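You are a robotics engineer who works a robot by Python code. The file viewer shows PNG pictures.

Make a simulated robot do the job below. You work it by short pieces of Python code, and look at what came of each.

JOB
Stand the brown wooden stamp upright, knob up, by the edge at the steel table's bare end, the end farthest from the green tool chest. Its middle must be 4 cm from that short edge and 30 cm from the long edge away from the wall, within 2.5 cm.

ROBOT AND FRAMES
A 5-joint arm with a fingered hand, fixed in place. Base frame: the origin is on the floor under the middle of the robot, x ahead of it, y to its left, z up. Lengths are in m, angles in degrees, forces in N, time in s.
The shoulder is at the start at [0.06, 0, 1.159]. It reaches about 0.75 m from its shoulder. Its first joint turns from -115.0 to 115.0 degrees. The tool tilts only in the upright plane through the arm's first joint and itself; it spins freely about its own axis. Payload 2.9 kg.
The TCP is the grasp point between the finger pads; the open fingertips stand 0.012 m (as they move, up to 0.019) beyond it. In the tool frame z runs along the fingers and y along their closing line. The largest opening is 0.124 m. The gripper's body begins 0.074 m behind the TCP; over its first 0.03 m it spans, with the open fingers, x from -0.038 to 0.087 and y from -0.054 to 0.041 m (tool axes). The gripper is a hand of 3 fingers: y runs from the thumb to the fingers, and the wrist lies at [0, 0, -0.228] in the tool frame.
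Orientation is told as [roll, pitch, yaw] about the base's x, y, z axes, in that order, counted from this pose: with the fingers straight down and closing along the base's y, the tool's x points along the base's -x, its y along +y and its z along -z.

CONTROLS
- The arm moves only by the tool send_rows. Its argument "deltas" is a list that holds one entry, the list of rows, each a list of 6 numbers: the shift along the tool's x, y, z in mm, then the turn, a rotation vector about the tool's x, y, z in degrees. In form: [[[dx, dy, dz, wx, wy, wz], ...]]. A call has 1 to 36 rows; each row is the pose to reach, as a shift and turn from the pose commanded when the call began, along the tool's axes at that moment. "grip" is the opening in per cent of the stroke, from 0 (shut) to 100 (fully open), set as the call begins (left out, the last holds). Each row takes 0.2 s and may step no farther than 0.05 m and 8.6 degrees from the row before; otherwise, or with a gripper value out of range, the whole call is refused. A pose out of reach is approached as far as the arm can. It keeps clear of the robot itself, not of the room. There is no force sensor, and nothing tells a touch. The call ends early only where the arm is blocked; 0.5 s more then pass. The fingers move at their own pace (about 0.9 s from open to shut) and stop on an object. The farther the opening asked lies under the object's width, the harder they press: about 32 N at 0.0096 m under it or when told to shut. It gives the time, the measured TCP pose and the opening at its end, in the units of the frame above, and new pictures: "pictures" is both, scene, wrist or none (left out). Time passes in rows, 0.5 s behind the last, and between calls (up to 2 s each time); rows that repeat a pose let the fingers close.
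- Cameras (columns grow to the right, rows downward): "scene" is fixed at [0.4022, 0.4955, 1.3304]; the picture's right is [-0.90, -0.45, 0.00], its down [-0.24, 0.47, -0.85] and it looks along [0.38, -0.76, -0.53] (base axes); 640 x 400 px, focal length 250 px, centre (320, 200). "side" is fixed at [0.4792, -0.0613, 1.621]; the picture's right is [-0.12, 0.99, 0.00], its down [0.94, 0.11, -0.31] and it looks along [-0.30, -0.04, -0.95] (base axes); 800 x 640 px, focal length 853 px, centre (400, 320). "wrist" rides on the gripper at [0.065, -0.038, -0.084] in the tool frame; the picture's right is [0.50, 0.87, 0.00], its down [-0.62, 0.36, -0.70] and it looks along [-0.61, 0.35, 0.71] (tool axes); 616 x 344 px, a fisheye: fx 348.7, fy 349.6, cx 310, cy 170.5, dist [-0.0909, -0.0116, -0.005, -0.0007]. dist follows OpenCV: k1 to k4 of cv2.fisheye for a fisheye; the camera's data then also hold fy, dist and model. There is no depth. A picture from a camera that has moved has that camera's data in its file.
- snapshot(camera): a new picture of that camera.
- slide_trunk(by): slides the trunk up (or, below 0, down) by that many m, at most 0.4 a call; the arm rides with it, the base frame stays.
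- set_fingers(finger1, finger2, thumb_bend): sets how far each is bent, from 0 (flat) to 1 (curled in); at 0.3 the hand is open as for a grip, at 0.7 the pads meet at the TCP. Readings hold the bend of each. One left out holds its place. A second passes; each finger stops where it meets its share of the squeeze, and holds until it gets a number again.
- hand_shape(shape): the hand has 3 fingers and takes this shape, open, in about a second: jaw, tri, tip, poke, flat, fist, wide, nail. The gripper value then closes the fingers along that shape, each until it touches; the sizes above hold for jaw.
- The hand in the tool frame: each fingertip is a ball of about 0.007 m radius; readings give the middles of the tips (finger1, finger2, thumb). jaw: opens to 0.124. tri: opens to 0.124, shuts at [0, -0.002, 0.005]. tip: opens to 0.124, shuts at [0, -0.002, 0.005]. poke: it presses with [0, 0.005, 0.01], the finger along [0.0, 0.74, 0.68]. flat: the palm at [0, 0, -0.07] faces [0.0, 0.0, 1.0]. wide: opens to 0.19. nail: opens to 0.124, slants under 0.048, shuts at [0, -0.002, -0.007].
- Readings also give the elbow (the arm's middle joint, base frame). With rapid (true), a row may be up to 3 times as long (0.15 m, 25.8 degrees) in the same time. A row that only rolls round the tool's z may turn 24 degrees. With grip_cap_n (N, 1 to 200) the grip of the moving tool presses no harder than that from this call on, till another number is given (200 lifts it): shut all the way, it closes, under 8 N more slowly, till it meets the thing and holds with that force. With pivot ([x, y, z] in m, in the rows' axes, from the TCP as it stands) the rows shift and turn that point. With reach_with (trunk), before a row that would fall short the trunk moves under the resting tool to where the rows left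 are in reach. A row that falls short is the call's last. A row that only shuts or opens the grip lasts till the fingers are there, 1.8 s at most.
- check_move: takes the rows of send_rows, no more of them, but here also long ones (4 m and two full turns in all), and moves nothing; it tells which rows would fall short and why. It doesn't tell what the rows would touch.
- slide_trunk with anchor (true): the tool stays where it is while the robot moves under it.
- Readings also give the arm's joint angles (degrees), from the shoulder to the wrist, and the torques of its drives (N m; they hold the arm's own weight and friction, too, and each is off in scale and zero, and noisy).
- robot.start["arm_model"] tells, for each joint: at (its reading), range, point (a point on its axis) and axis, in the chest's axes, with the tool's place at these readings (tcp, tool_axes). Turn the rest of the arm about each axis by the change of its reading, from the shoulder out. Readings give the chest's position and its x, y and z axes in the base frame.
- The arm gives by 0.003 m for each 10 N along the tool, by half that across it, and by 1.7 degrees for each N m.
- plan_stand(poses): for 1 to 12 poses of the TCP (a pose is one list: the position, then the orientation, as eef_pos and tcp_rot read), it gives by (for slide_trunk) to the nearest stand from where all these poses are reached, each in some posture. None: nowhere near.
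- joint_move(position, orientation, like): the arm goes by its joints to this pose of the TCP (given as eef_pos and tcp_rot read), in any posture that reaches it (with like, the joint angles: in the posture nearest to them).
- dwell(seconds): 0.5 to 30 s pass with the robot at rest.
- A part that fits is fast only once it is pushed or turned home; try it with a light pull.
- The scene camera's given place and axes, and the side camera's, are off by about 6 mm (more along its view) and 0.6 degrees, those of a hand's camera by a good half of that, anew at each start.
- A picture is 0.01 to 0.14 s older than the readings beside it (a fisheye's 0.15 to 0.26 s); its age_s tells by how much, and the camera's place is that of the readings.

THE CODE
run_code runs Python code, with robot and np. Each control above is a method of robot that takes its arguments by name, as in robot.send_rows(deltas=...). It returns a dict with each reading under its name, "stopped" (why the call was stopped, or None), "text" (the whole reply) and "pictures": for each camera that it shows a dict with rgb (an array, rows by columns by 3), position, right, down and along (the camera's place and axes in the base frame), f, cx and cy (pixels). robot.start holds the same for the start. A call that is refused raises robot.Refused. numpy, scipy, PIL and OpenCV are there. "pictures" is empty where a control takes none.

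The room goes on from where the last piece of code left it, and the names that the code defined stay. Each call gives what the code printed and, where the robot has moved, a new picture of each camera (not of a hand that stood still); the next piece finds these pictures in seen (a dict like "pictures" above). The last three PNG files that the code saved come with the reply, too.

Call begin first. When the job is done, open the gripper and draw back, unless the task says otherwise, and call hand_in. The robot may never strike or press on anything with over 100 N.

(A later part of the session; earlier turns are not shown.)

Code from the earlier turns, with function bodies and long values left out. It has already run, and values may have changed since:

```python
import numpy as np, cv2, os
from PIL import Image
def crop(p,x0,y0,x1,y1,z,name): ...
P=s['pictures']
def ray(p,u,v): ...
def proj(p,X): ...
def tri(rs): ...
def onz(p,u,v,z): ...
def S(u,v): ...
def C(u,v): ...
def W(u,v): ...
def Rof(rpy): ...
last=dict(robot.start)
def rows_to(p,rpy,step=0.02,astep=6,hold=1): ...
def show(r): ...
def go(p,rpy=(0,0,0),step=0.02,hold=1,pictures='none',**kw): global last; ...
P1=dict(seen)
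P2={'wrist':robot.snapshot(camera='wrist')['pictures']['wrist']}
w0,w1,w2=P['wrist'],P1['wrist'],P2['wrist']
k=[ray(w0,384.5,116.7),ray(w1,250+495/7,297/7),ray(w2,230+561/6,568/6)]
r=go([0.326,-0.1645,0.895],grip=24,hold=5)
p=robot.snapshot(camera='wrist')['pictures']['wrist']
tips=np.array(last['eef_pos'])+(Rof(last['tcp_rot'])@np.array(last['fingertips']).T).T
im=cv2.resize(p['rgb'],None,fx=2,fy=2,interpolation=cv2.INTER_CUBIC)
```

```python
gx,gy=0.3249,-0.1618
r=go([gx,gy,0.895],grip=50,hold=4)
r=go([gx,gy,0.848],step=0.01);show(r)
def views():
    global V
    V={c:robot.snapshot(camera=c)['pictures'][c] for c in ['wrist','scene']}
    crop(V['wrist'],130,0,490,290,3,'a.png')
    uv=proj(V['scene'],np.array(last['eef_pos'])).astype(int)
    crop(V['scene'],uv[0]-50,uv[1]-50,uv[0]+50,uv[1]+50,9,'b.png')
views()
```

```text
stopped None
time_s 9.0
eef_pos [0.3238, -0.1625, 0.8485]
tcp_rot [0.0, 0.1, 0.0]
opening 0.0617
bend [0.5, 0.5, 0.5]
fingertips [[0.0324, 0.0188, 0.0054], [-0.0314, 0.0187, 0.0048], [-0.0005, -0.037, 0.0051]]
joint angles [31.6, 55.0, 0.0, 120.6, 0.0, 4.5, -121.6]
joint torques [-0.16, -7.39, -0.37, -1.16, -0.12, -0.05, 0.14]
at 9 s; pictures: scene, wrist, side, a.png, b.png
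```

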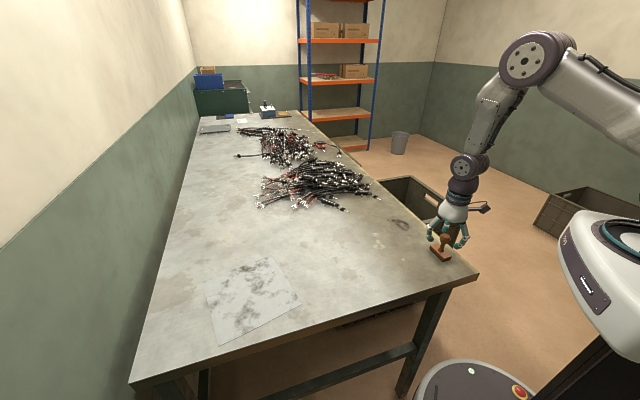

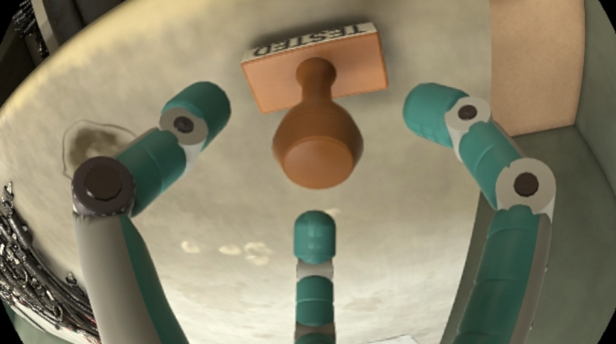

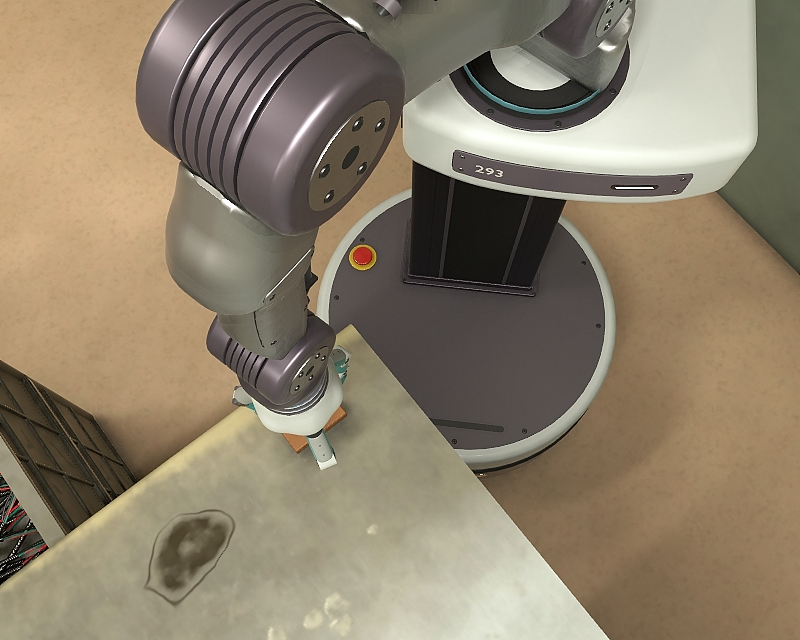

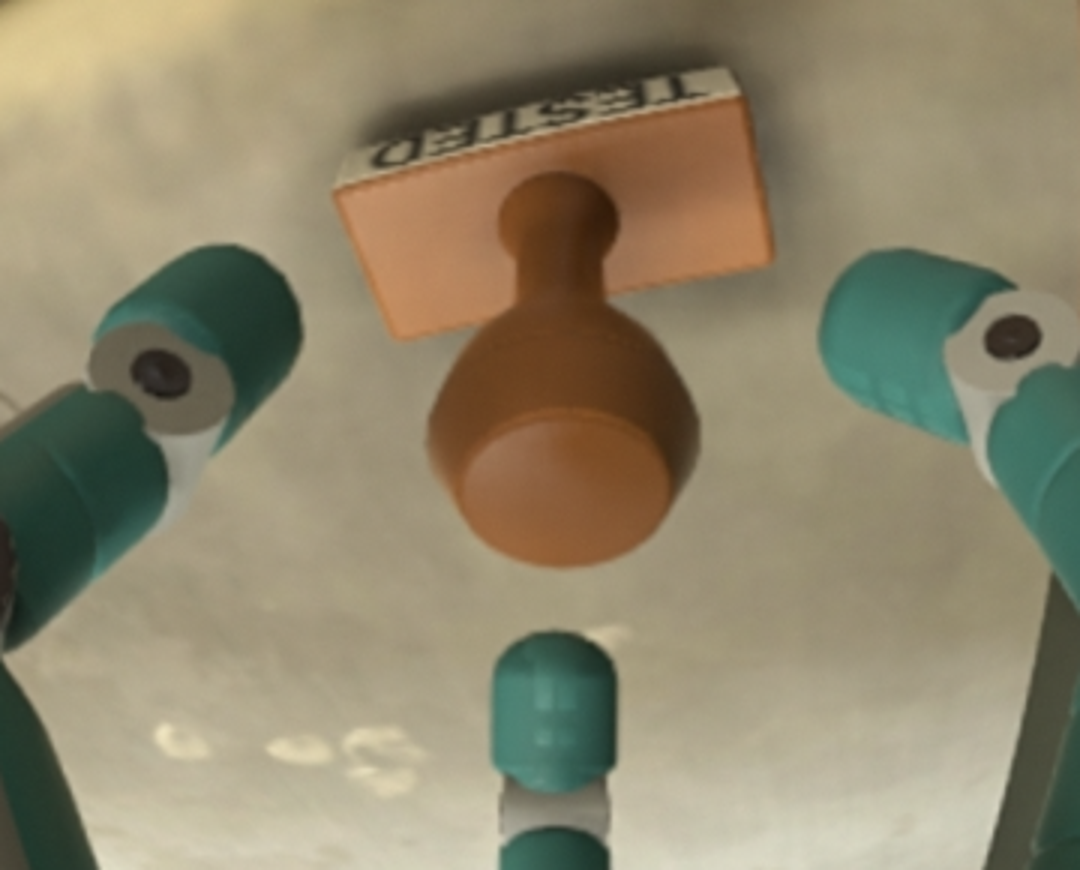

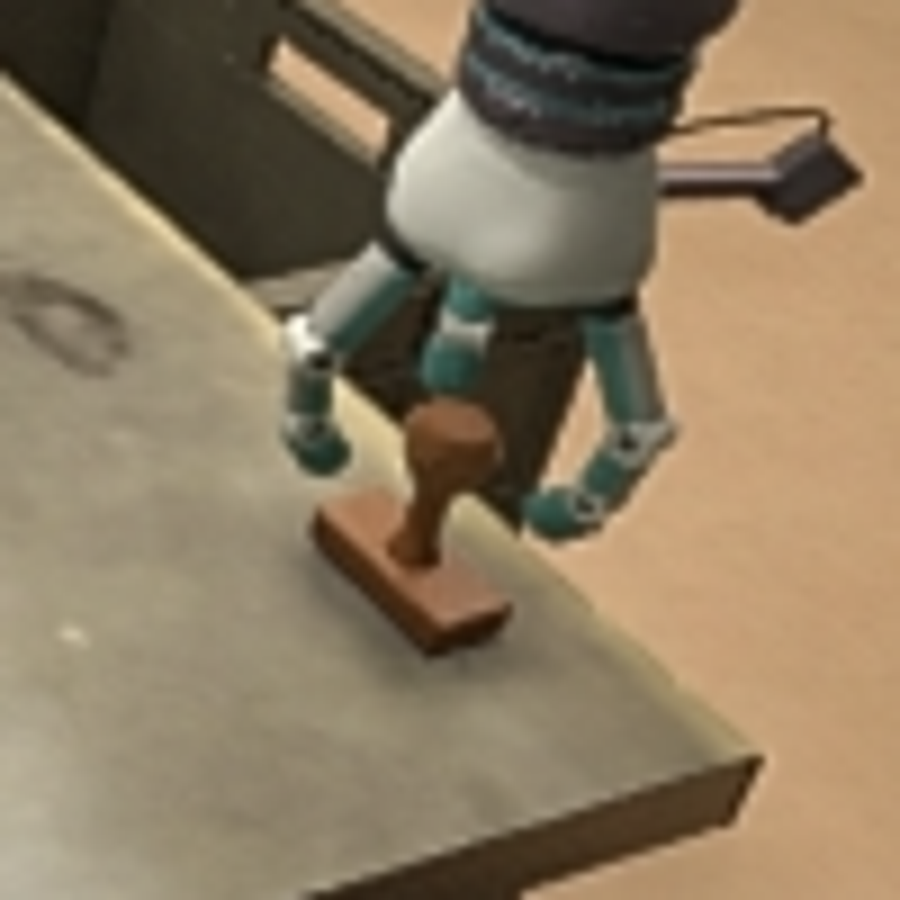

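```python
w4=V['wrist']
def W4(u,v): return ray(w4,130+u/3,v/3)
K,res=tri(k+[W4(565,490)]);print('knob',K,res)
for nm,rs in dict(b2=[W(503,547),ray(w2,230+888/6,310/6),W4(774,262)],b3=[W(188,608),ray(w2,230+268/6,443/6),W4(397,340)],b4=[W(155,475),ray(w2,230+175/6,192/6),W4(334,192)],b1=[W(487,415),ray(w2,230+835/6,42/6),W4(745,96)]).items(): print(nm,tri(rs)[0])
for z in np.arange(0.775,0.861,0.005):
    X=np.array([K[0],K[1],z]);uv=proj(w4,X)
    print(round(z,3),((uv-[130,0])*3).round(0),'px per mm',round(3*348.7*0.001/np.linalg.norm(X-w4['position']),2))
```

```text
knob [ 0.3239 -0.16    0.8535] [np.float64(0.0005515057619445039), np.float64(0.0005694956890823131), np.float64(0.0006213671743359633), np.float64(0.0011615346596644696)]
b2 [ 0.3124 -0.1277  0.7945]
b3 [ 0.3534 -0.1727  0.799 ]
b4 [ 0.3337 -0.1927  0.798 ]
b1 [ 0.2912 -0.1488  0.7965]
0.775 [561. 168.] px per mm 6.0
0.78 [562. 181.] px per mm 6.15
0.785 [563. 194.] px per mm 6.32
0.79 [563. 209.] px per mm 6.49
0.795 [564. 224.] px per mm 6.68
0.8 [565. 240.] px per mm 6.87
0.805 [565. 257.] px per mm 7.07
0.81 [566. 276.] px per mm 7.28
0.815 [567. 295.] px per mm 7.5
0.82 [568. 316.] px per mm 7.73
0.825 [569. 338.] px per mm 7.98
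0.83 [570. 361.] px per mm 8.23
0.835 [571. 386.] px per mm 8.5
0.84 [572. 413.] px per mm 8.78
0.845 [573. 442.] px per mm 9.07
0.85 [574. 473.] px per mm 9.37
0.855 [575. 505.] px per mm 9.69
0.86 [577. 540.] px per mm 10.01
at 9 s; pictures: none, as the robot has not moved
```

```python
gz=0.819
gx-=0.0003
r=go([gx,gy,gz],step=0.008)
r=go([gx,gy,gz],grip=22,hold=4,grip_cap_n=7);show(r)
views()
```

```text
stopped None
time_s 12.2
eef_pos [0.3235, -0.1622, 0.8187]
tcp_rot [0.0, 0.0, -0.1]
opening 0.0248
bend [0.61, 0.61, 0.62]
fingertips [[0.0175, 0.0102, 0.005], [-0.0168, 0.0099, 0.0052], [-0.0003, -0.0193, 0.0049]]
joint angles [31.6, 61.0, 0.0, 118.2, 0.0, 0.8, -121.6]
joint torques [-0.07, -7.74, -0.21, -1.09, -0.1, 0.04, 0.09]
at 12 s; pictures: scene, wrist, side, a.png, b.png
```

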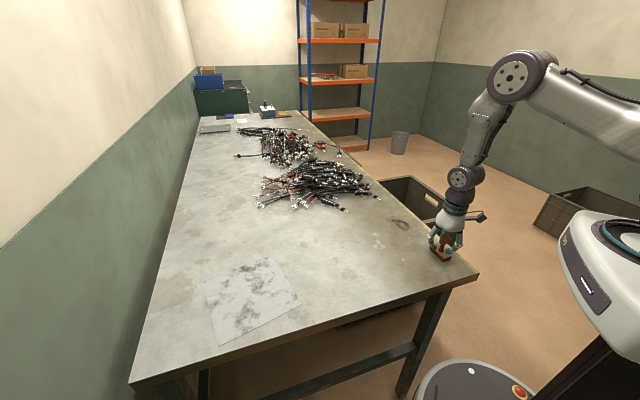

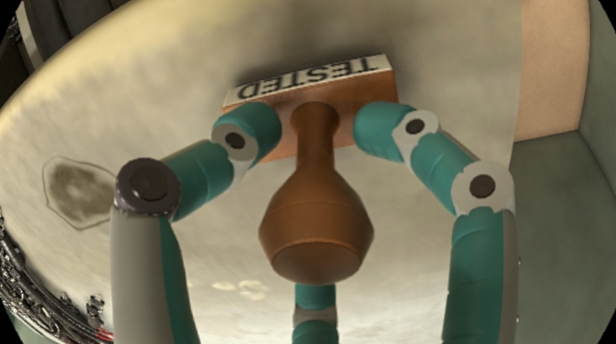

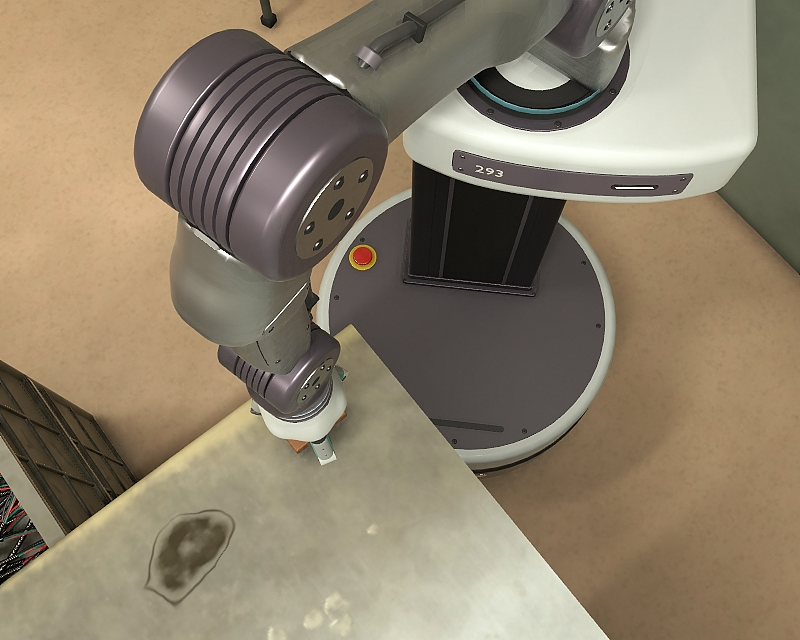

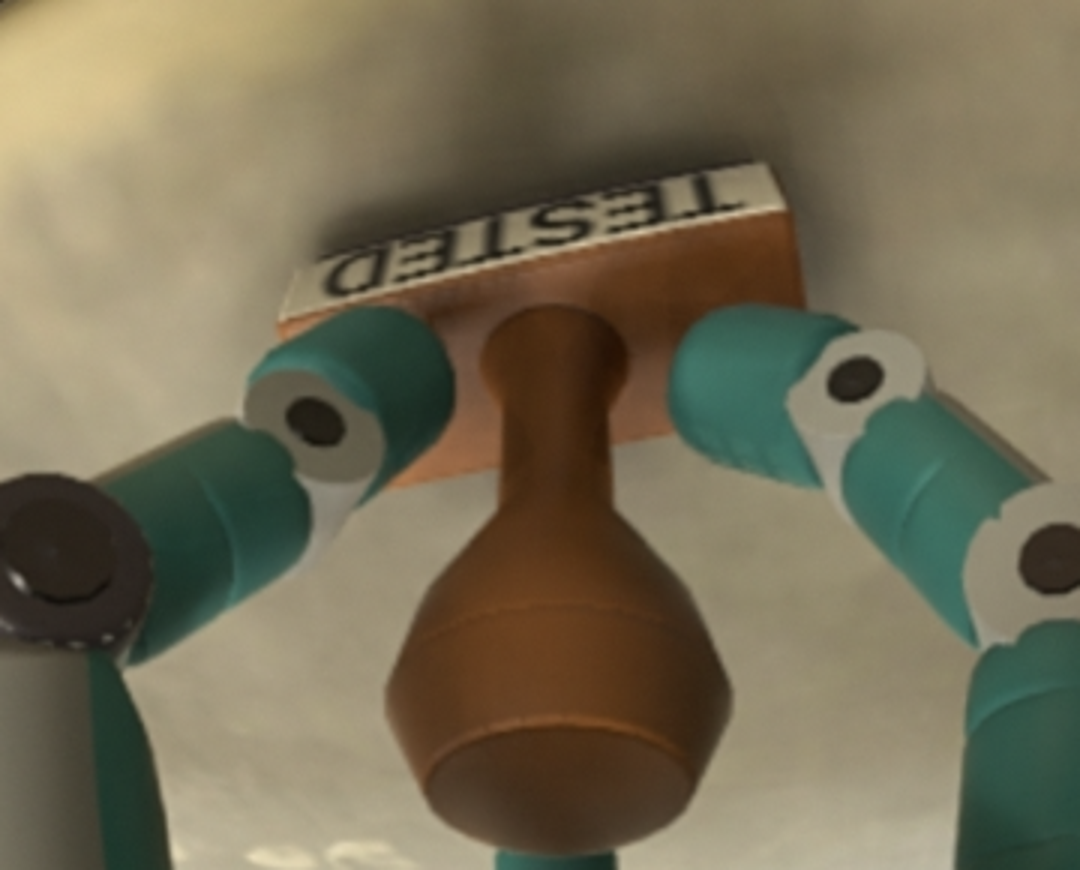

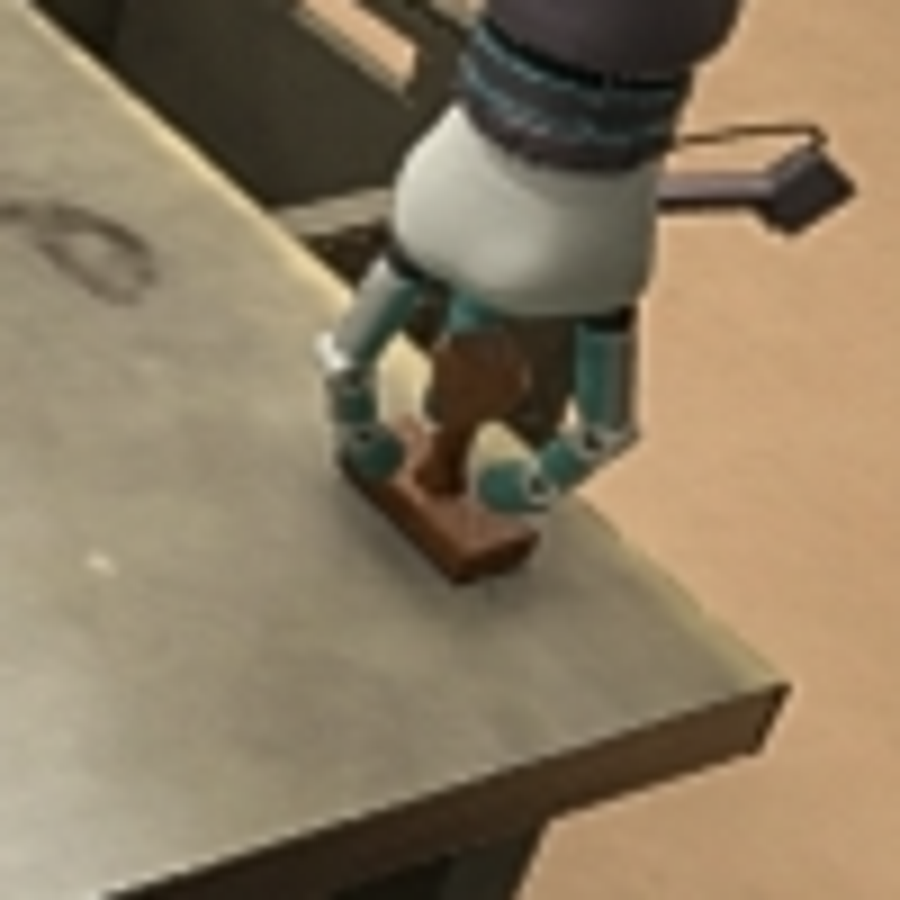

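```python
w5=V['wrist']
r=go([gx,gy,gz],grip=0,hold=8,grip_cap_n=7);show(r)
views()
```

```text
stopped None
time_s 15.3
eef_pos [0.3235, -0.1623, 0.8186]
tcp_rot [0.0, 0.0, -0.1]
opening 0.0083
bend [0.67, 0.68, 0.67]
fingertips [[0.0098, 0.0067, 0.0054], [-0.009, 0.0047, 0.0051], [-0.0002, -0.0092, 0.0047]]
joint angles [31.6, 61.0, 0.0, 118.2, 0.0, 0.8, -121.6]
joint torques [-0.06, -7.87, -0.26, -1.26, -0.14, 0.02, 0.08]
at 15 s; pictures: scene, wrist, side, a.png, b.png
```

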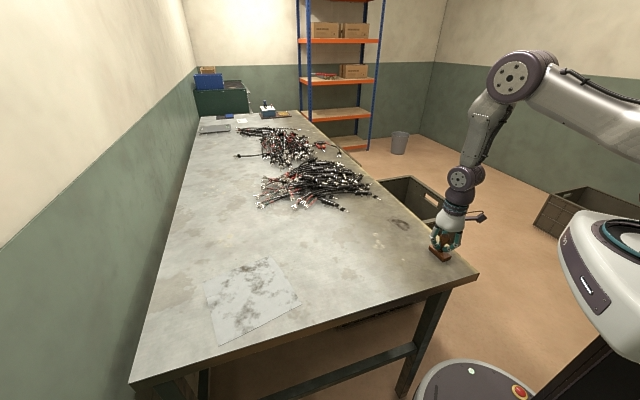

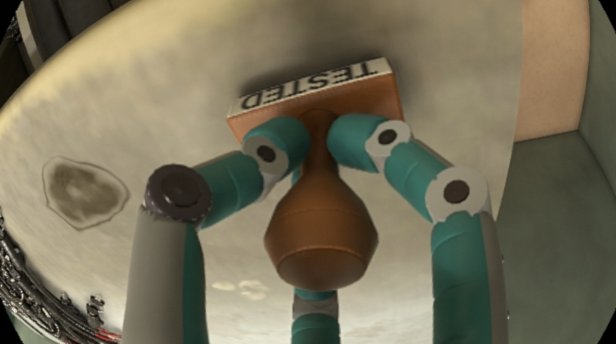

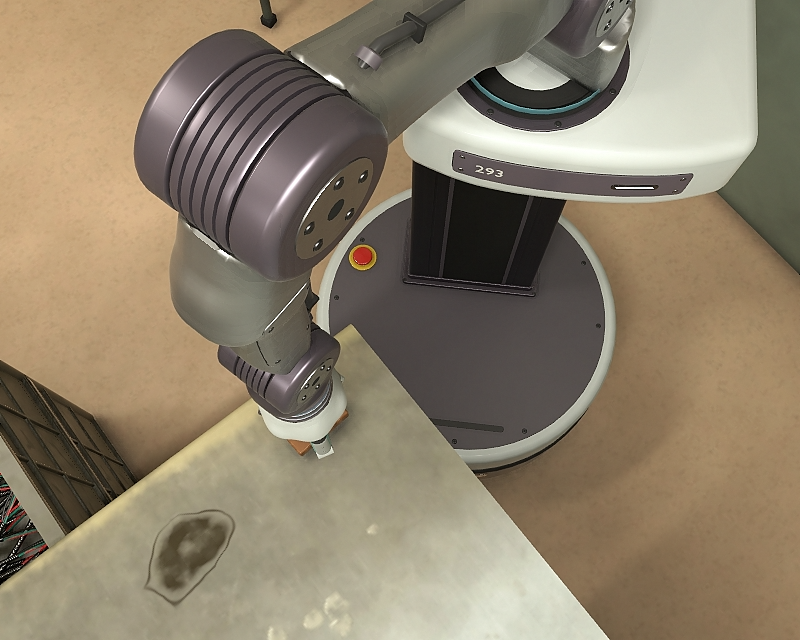

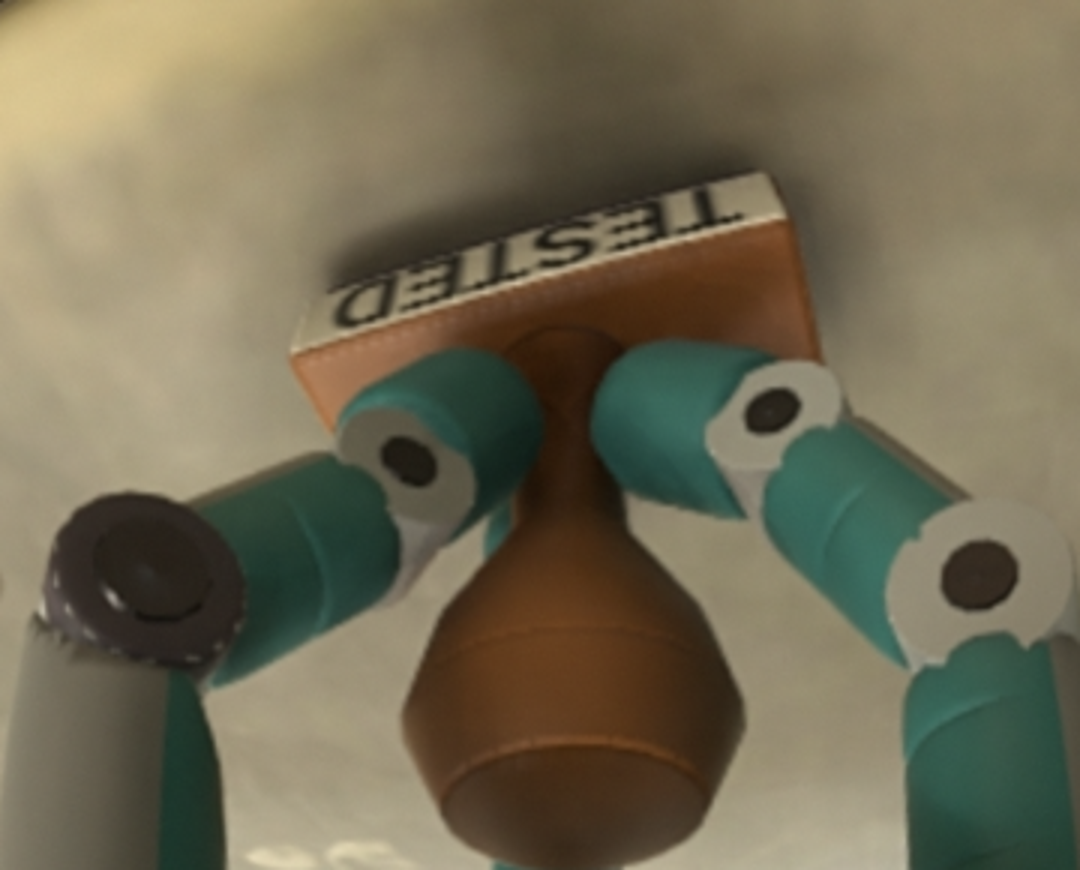

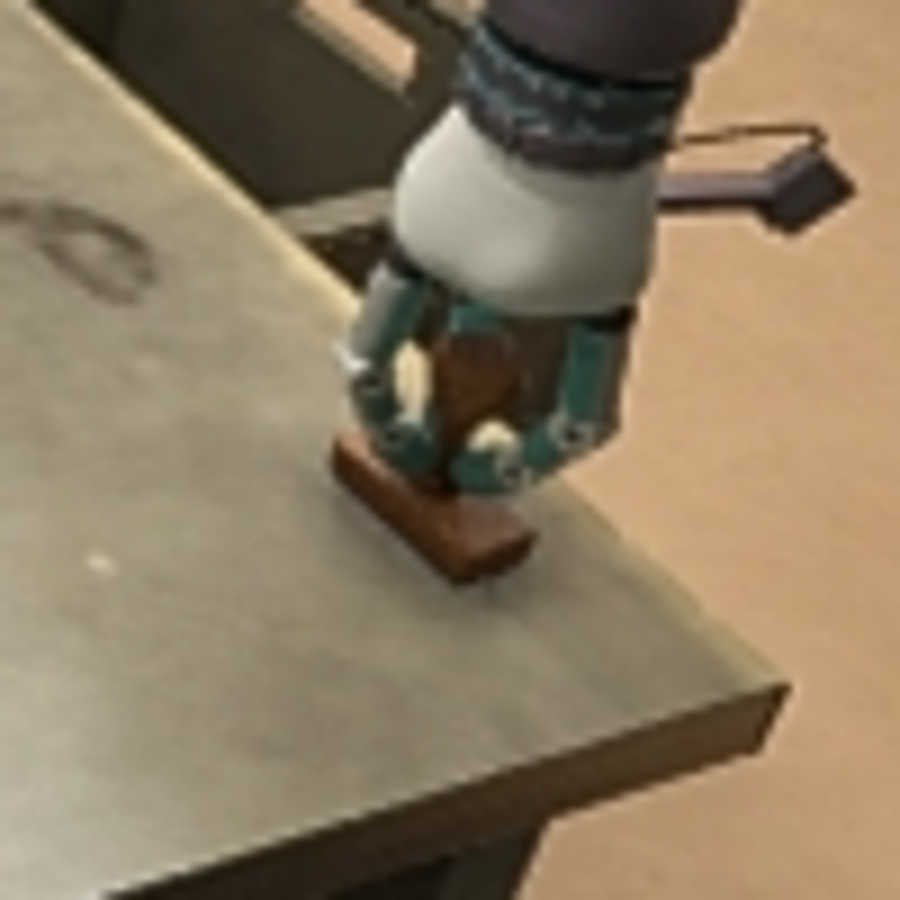

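```python
w6=V['wrist']
r=go([gx,gy,gz+0.04],step=0.006);show(r)
views()
```

```text
stopped None
time_s 17.4
eef_pos [0.3225, -0.163, 0.8586]
tcp_rot [0.0, 0.0, -0.1]
opening 0.0083
bend [0.67, 0.68, 0.67]
fingertips [[0.0098, 0.0067, 0.0054], [-0.009, 0.0047, 0.0051], [-0.0002, -0.0092, 0.0047]]
joint angles [31.7, 52.9, 0.0, 121.5, 0.0, 5.6, -121.8]
joint torques [0.14, -7.14, -0.28, -1.67, -0.1, 0.09, 0.1]
at 17 s; pictures: scene, wrist, side, a.png, b.png
```

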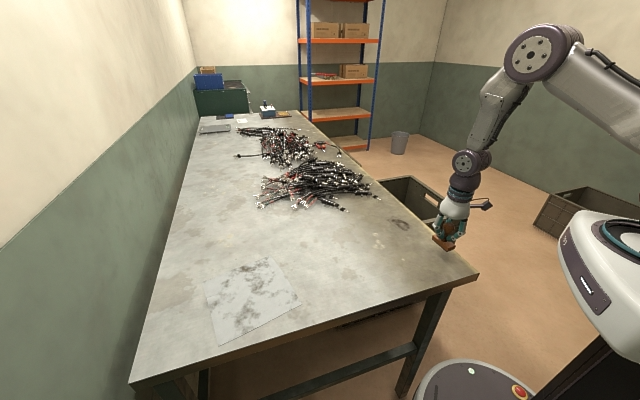

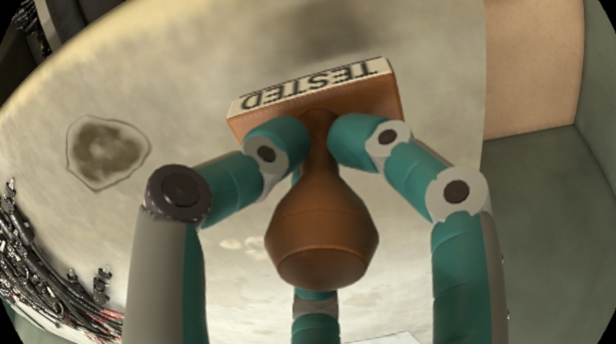

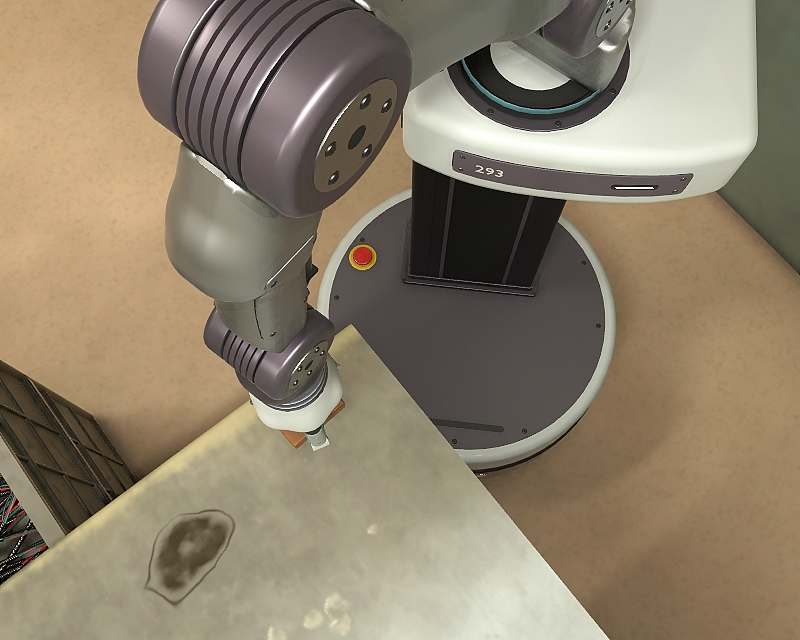

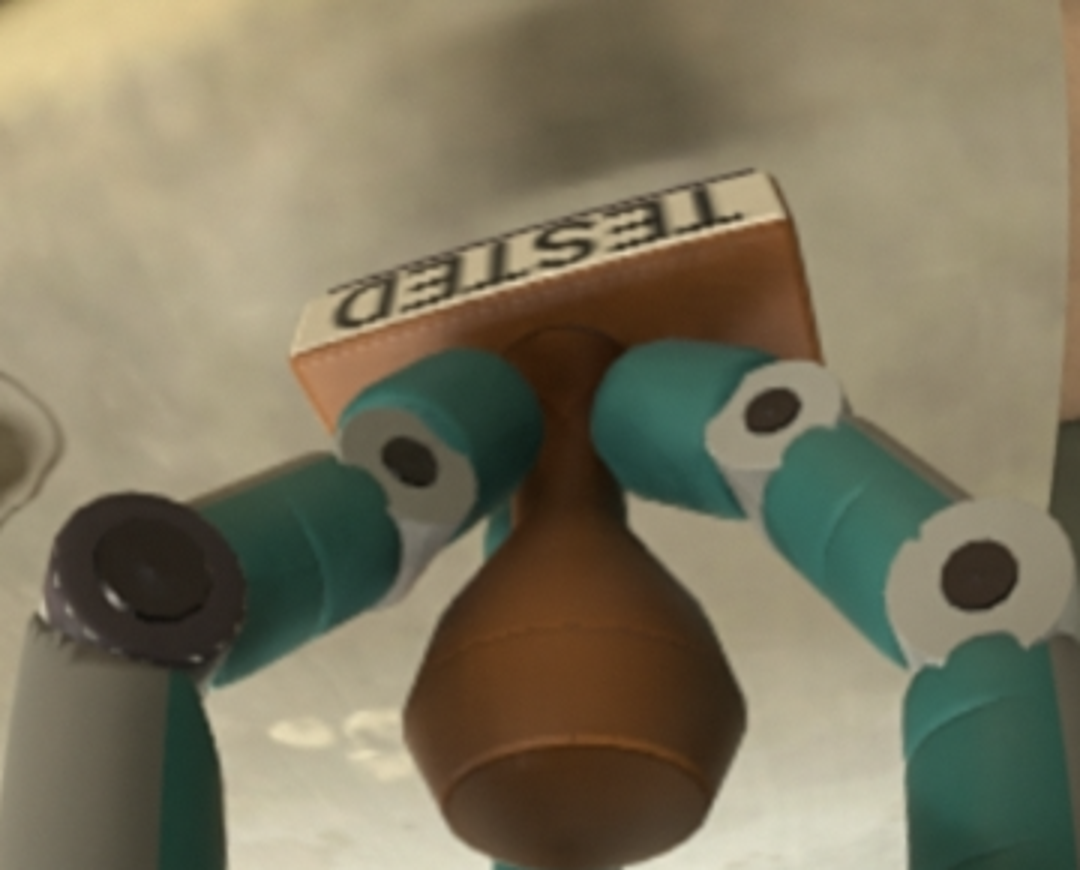

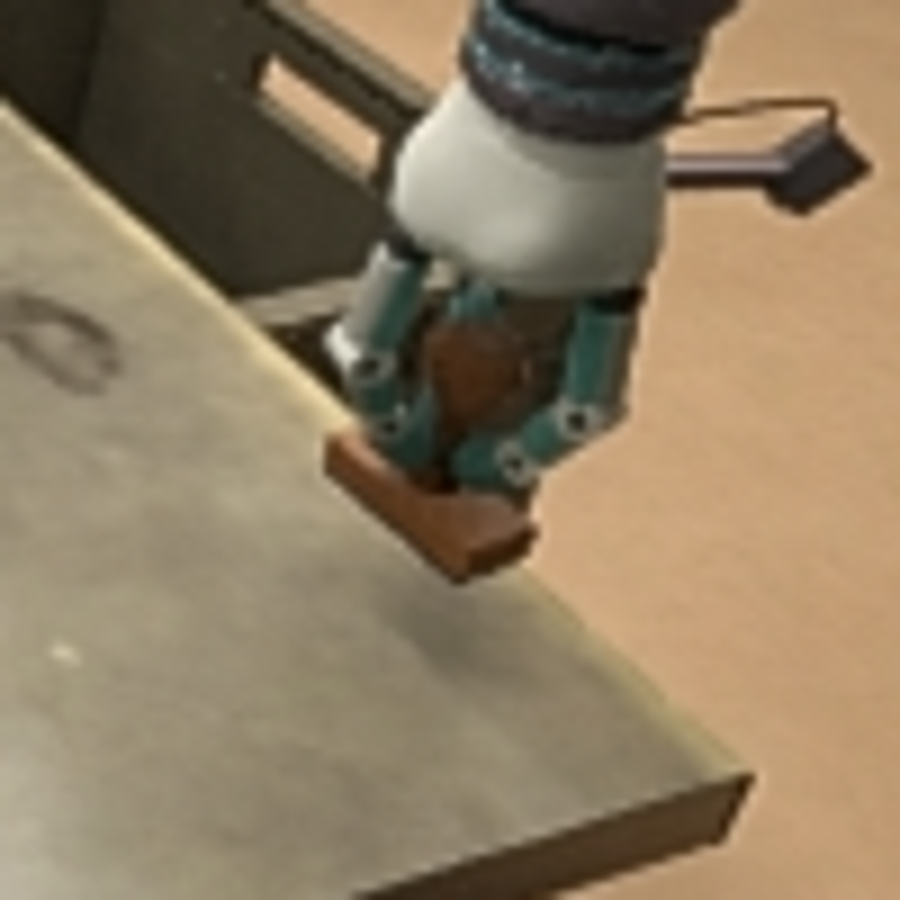

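```python
tx,ty=0.4548,0.0422
r=go([tx,ty,gz+0.04],step=0.015);show(r)
r=go([tx,ty,gz+0.012],step=0.006);show(r)
views()
```

```text
stopped None
time_s 22.2
eef_pos [0.4537, 0.0411, 0.8592]
tcp_rot [-0.1, 0.1, -0.1]
opening 0.009
bend [0.67, 0.68, 0.67]
fingertips [[0.0098, 0.0067, 0.0054], [-0.009, 0.0047, 0.0051], [-0.0002, -0.0092, 0.0047]]
joint angles [-5.9, 59.5, 0.0, 95.8, 0.0, 24.7, -84.1]
joint torques [0.16, -8.56, -0.13, -2.45, -0.11, 0.14, 0.09]
stopped None
time_s 23.9
eef_pos [0.4522, 0.0421, 0.8326]
tcp_rot [-0.1, 0.1, -0.1]
opening 0.0077
bend [0.67, 0.68, 0.68]
fingertips [[0.0098, 0.0067, 0.0054], [-0.009, 0.0047, 0.0051], [-0.0002, -0.009, 0.005]]
joint angles [-5.8, 64.2, 0.0, 93.8, 0.0, 22.0, -84.2]
joint torques [0.11, -8.92, -0.24, -2.28, -0.1, 0.13, 0.09]
at 24 s; pictures: scene, wrist, side, a.png, b.png
```

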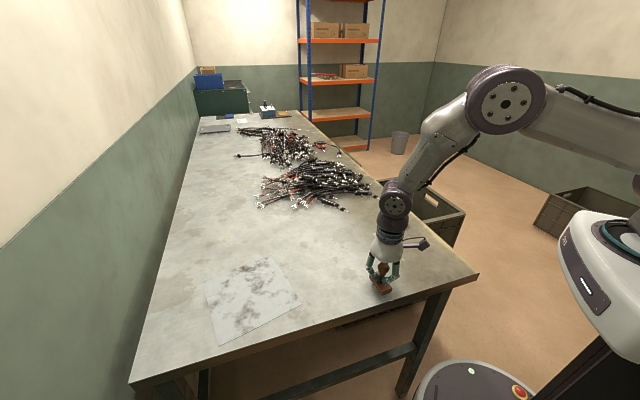

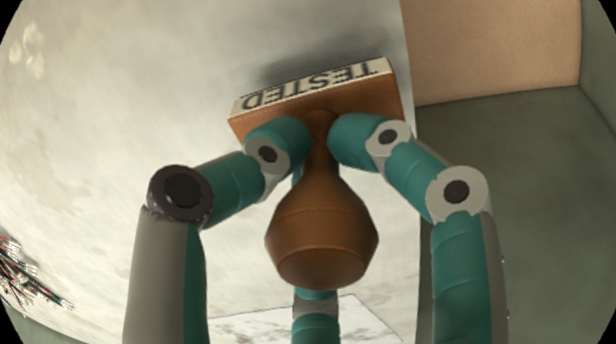

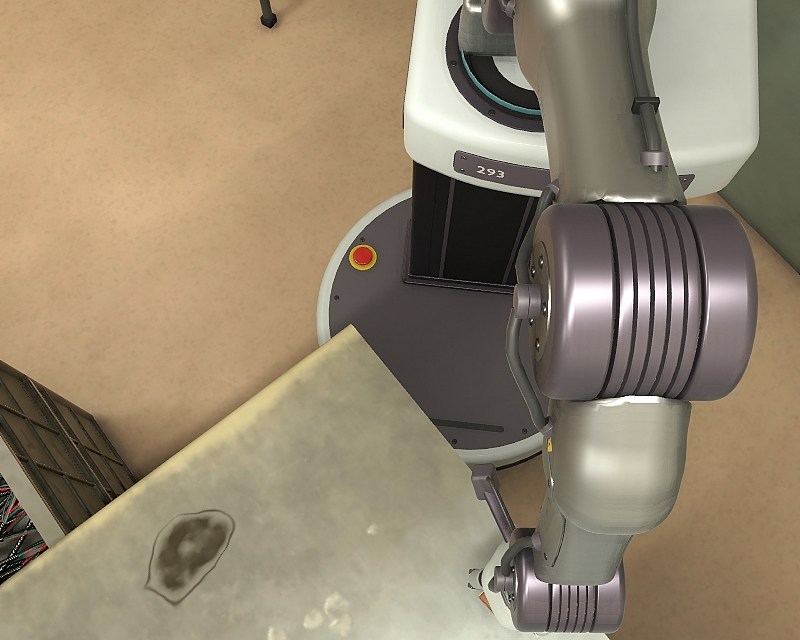

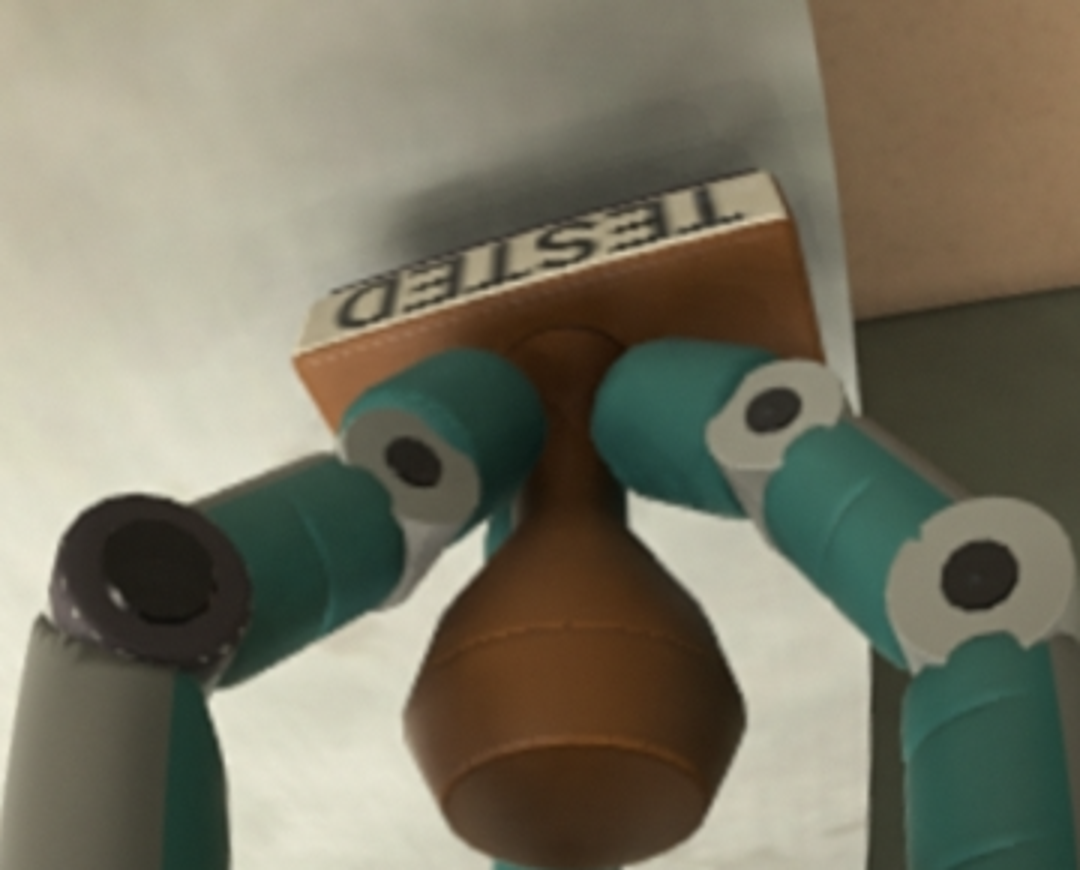

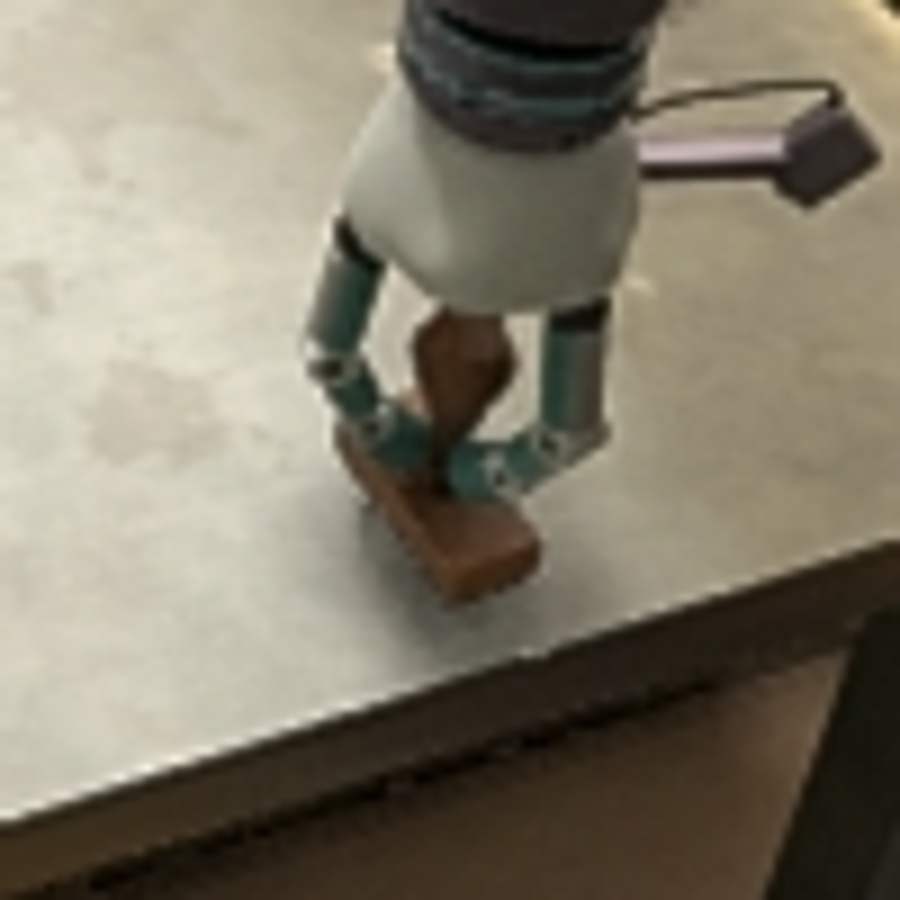

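```python
w7=V['wrist']
def W7(u,v,z): return onz(w7,130+u/3,v/3,z)
E=np.array([W7(807,0,0.777),W7(845,230,0.777),W7(858,350,0.777),W7(868,800,0.777)])
vv=np.array([.7071,-.7071,0]);uu=np.array([.7071,.7071,0])
print(E,E@vv)
a,b=W7(293,356,0.796+0.013),W7(790,220,0.796+0.013)
print(a,b,np.linalg.norm(a-b),a@vv,b@vv,'mid from edge',((a+b)/2)@vv-(E[:3]@vv).mean())
c0=onz(w0,446.2,16.2,0.777);print('corner',c0,'u',((a+b)/2-c0)@uu+0.0145)
```

```text
[[0.4016 0.0527 0.777 ]
 [0.4291 0.0807 0.777 ]
 [0.4459 0.0977 0.777 ]
 [0.5582 0.2083 0.777 ]] [0.2467 0.2463 0.2463 0.2474]
[0.4704 0.0131 0.809 ] [0.4224 0.056  0.809 ] 0.06438899626507086 0.323361942901076 0.2590727715435304 mid from edge 0.04478614207578849
corner [ 0.2116 -0.1368  0.777 ] u 0.3017011129597641
at 24 s; pictures: none, as the robot has not moved
```

```python
r=go([tx,ty,gz+0.003],step=0.003)
r=go([tx,ty,gz-0.001],step=0.001,hold=2);show(r)
views()
```

```text
stopped None
time_s 27.3
eef_pos [0.4527, 0.0423, 0.8189]
tcp_rot [-0.1, 0.1, -0.1]
opening 0.0075
bend [0.67, 0.68, 0.68]
fingertips [[0.0098, 0.0067, 0.0054], [-0.009, 0.0047, 0.0051], [-0.0002, -0.009, 0.005]]
joint angles [-5.9, 66.3, 0.0, 92.7, 0.0, 21.0, -84.1]
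joint torques [0.23, -8.86, -0.22, -2.35, -0.1, 0.08, 0.13]
at 27 s; pictures: scene, wrist, side, a.png, b.png
```

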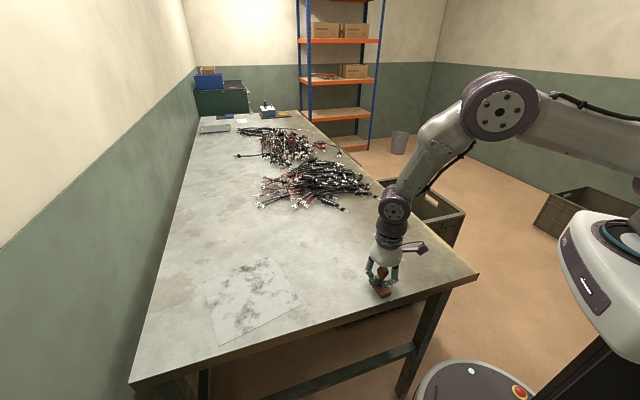

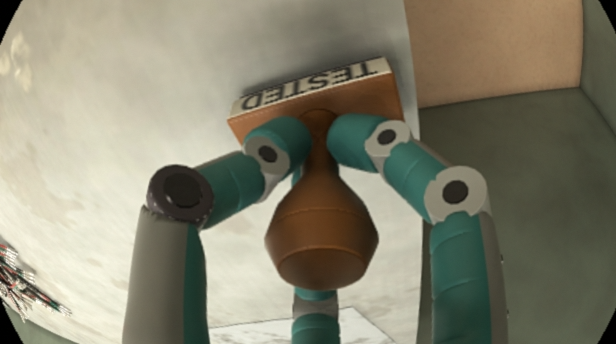

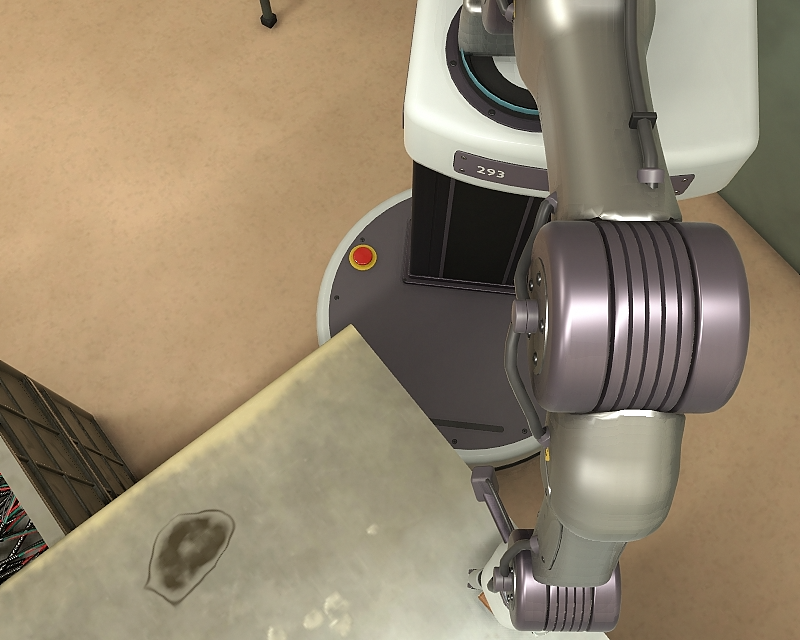

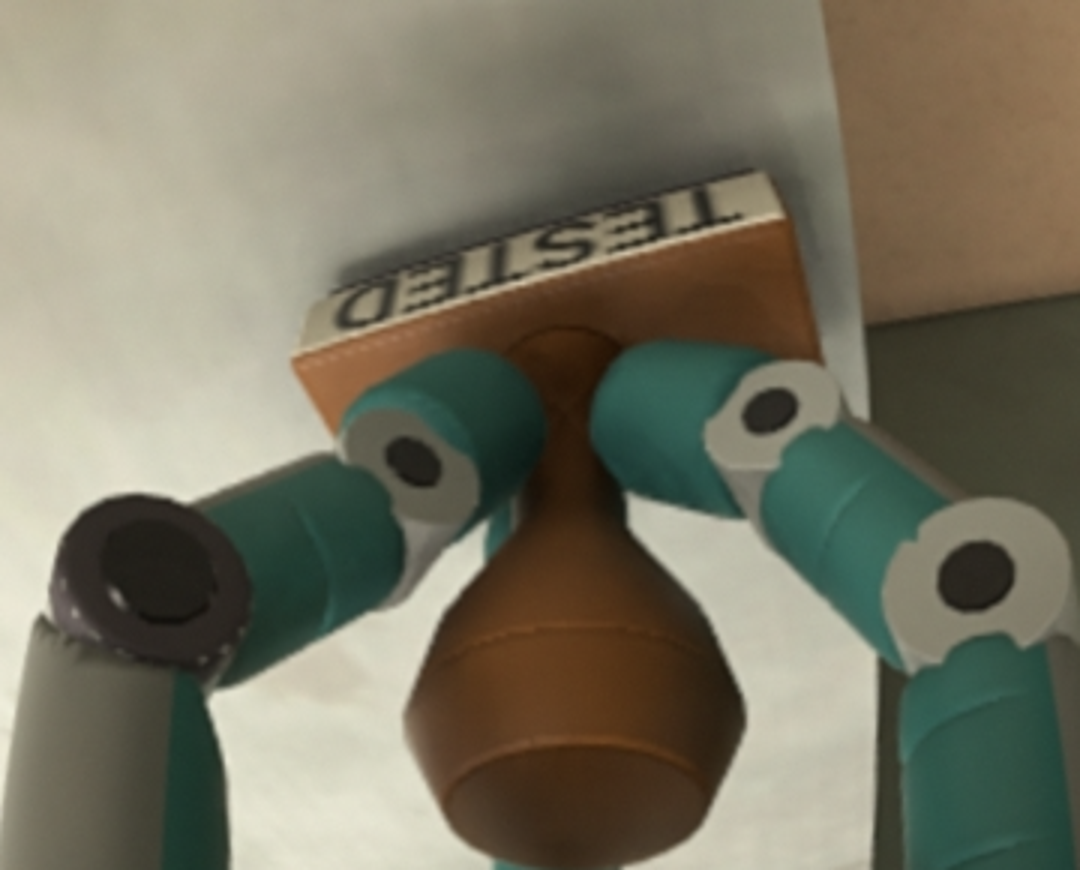

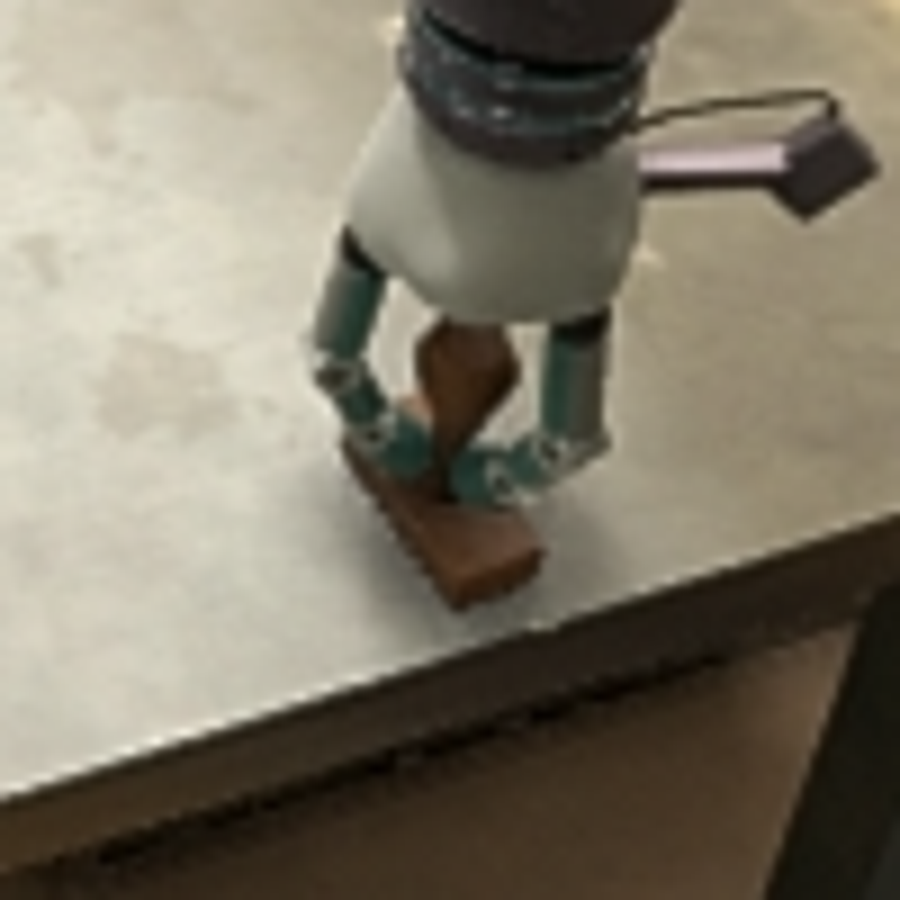

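```python
for dz in (0.0017,0.0024,0.0031):
    r=go([tx,ty,gz-dz],hold=1)
    print(dz,r['eef_pos'],r['joint torques'])
    if r['joint torques'][1]>-8.3: break
views()
```

```text
0.0017 [0.4524, 0.0422, 0.818] [0.0, -8.72, -0.22, -2.4, -0.06, 0.03, 0.07]
0.0024 [0.4523, 0.0422, 0.819] [0.13, -8.34, -0.31, -1.97, -0.12, -0.07, 0.09]
0.0031 [0.4524, 0.042, 0.8187] [0.27, -7.82, -0.44, -2.28, -0.1, -0.06, 0.09]
at 30 s; pictures: scene, wrist, side, a.png, b.png
```

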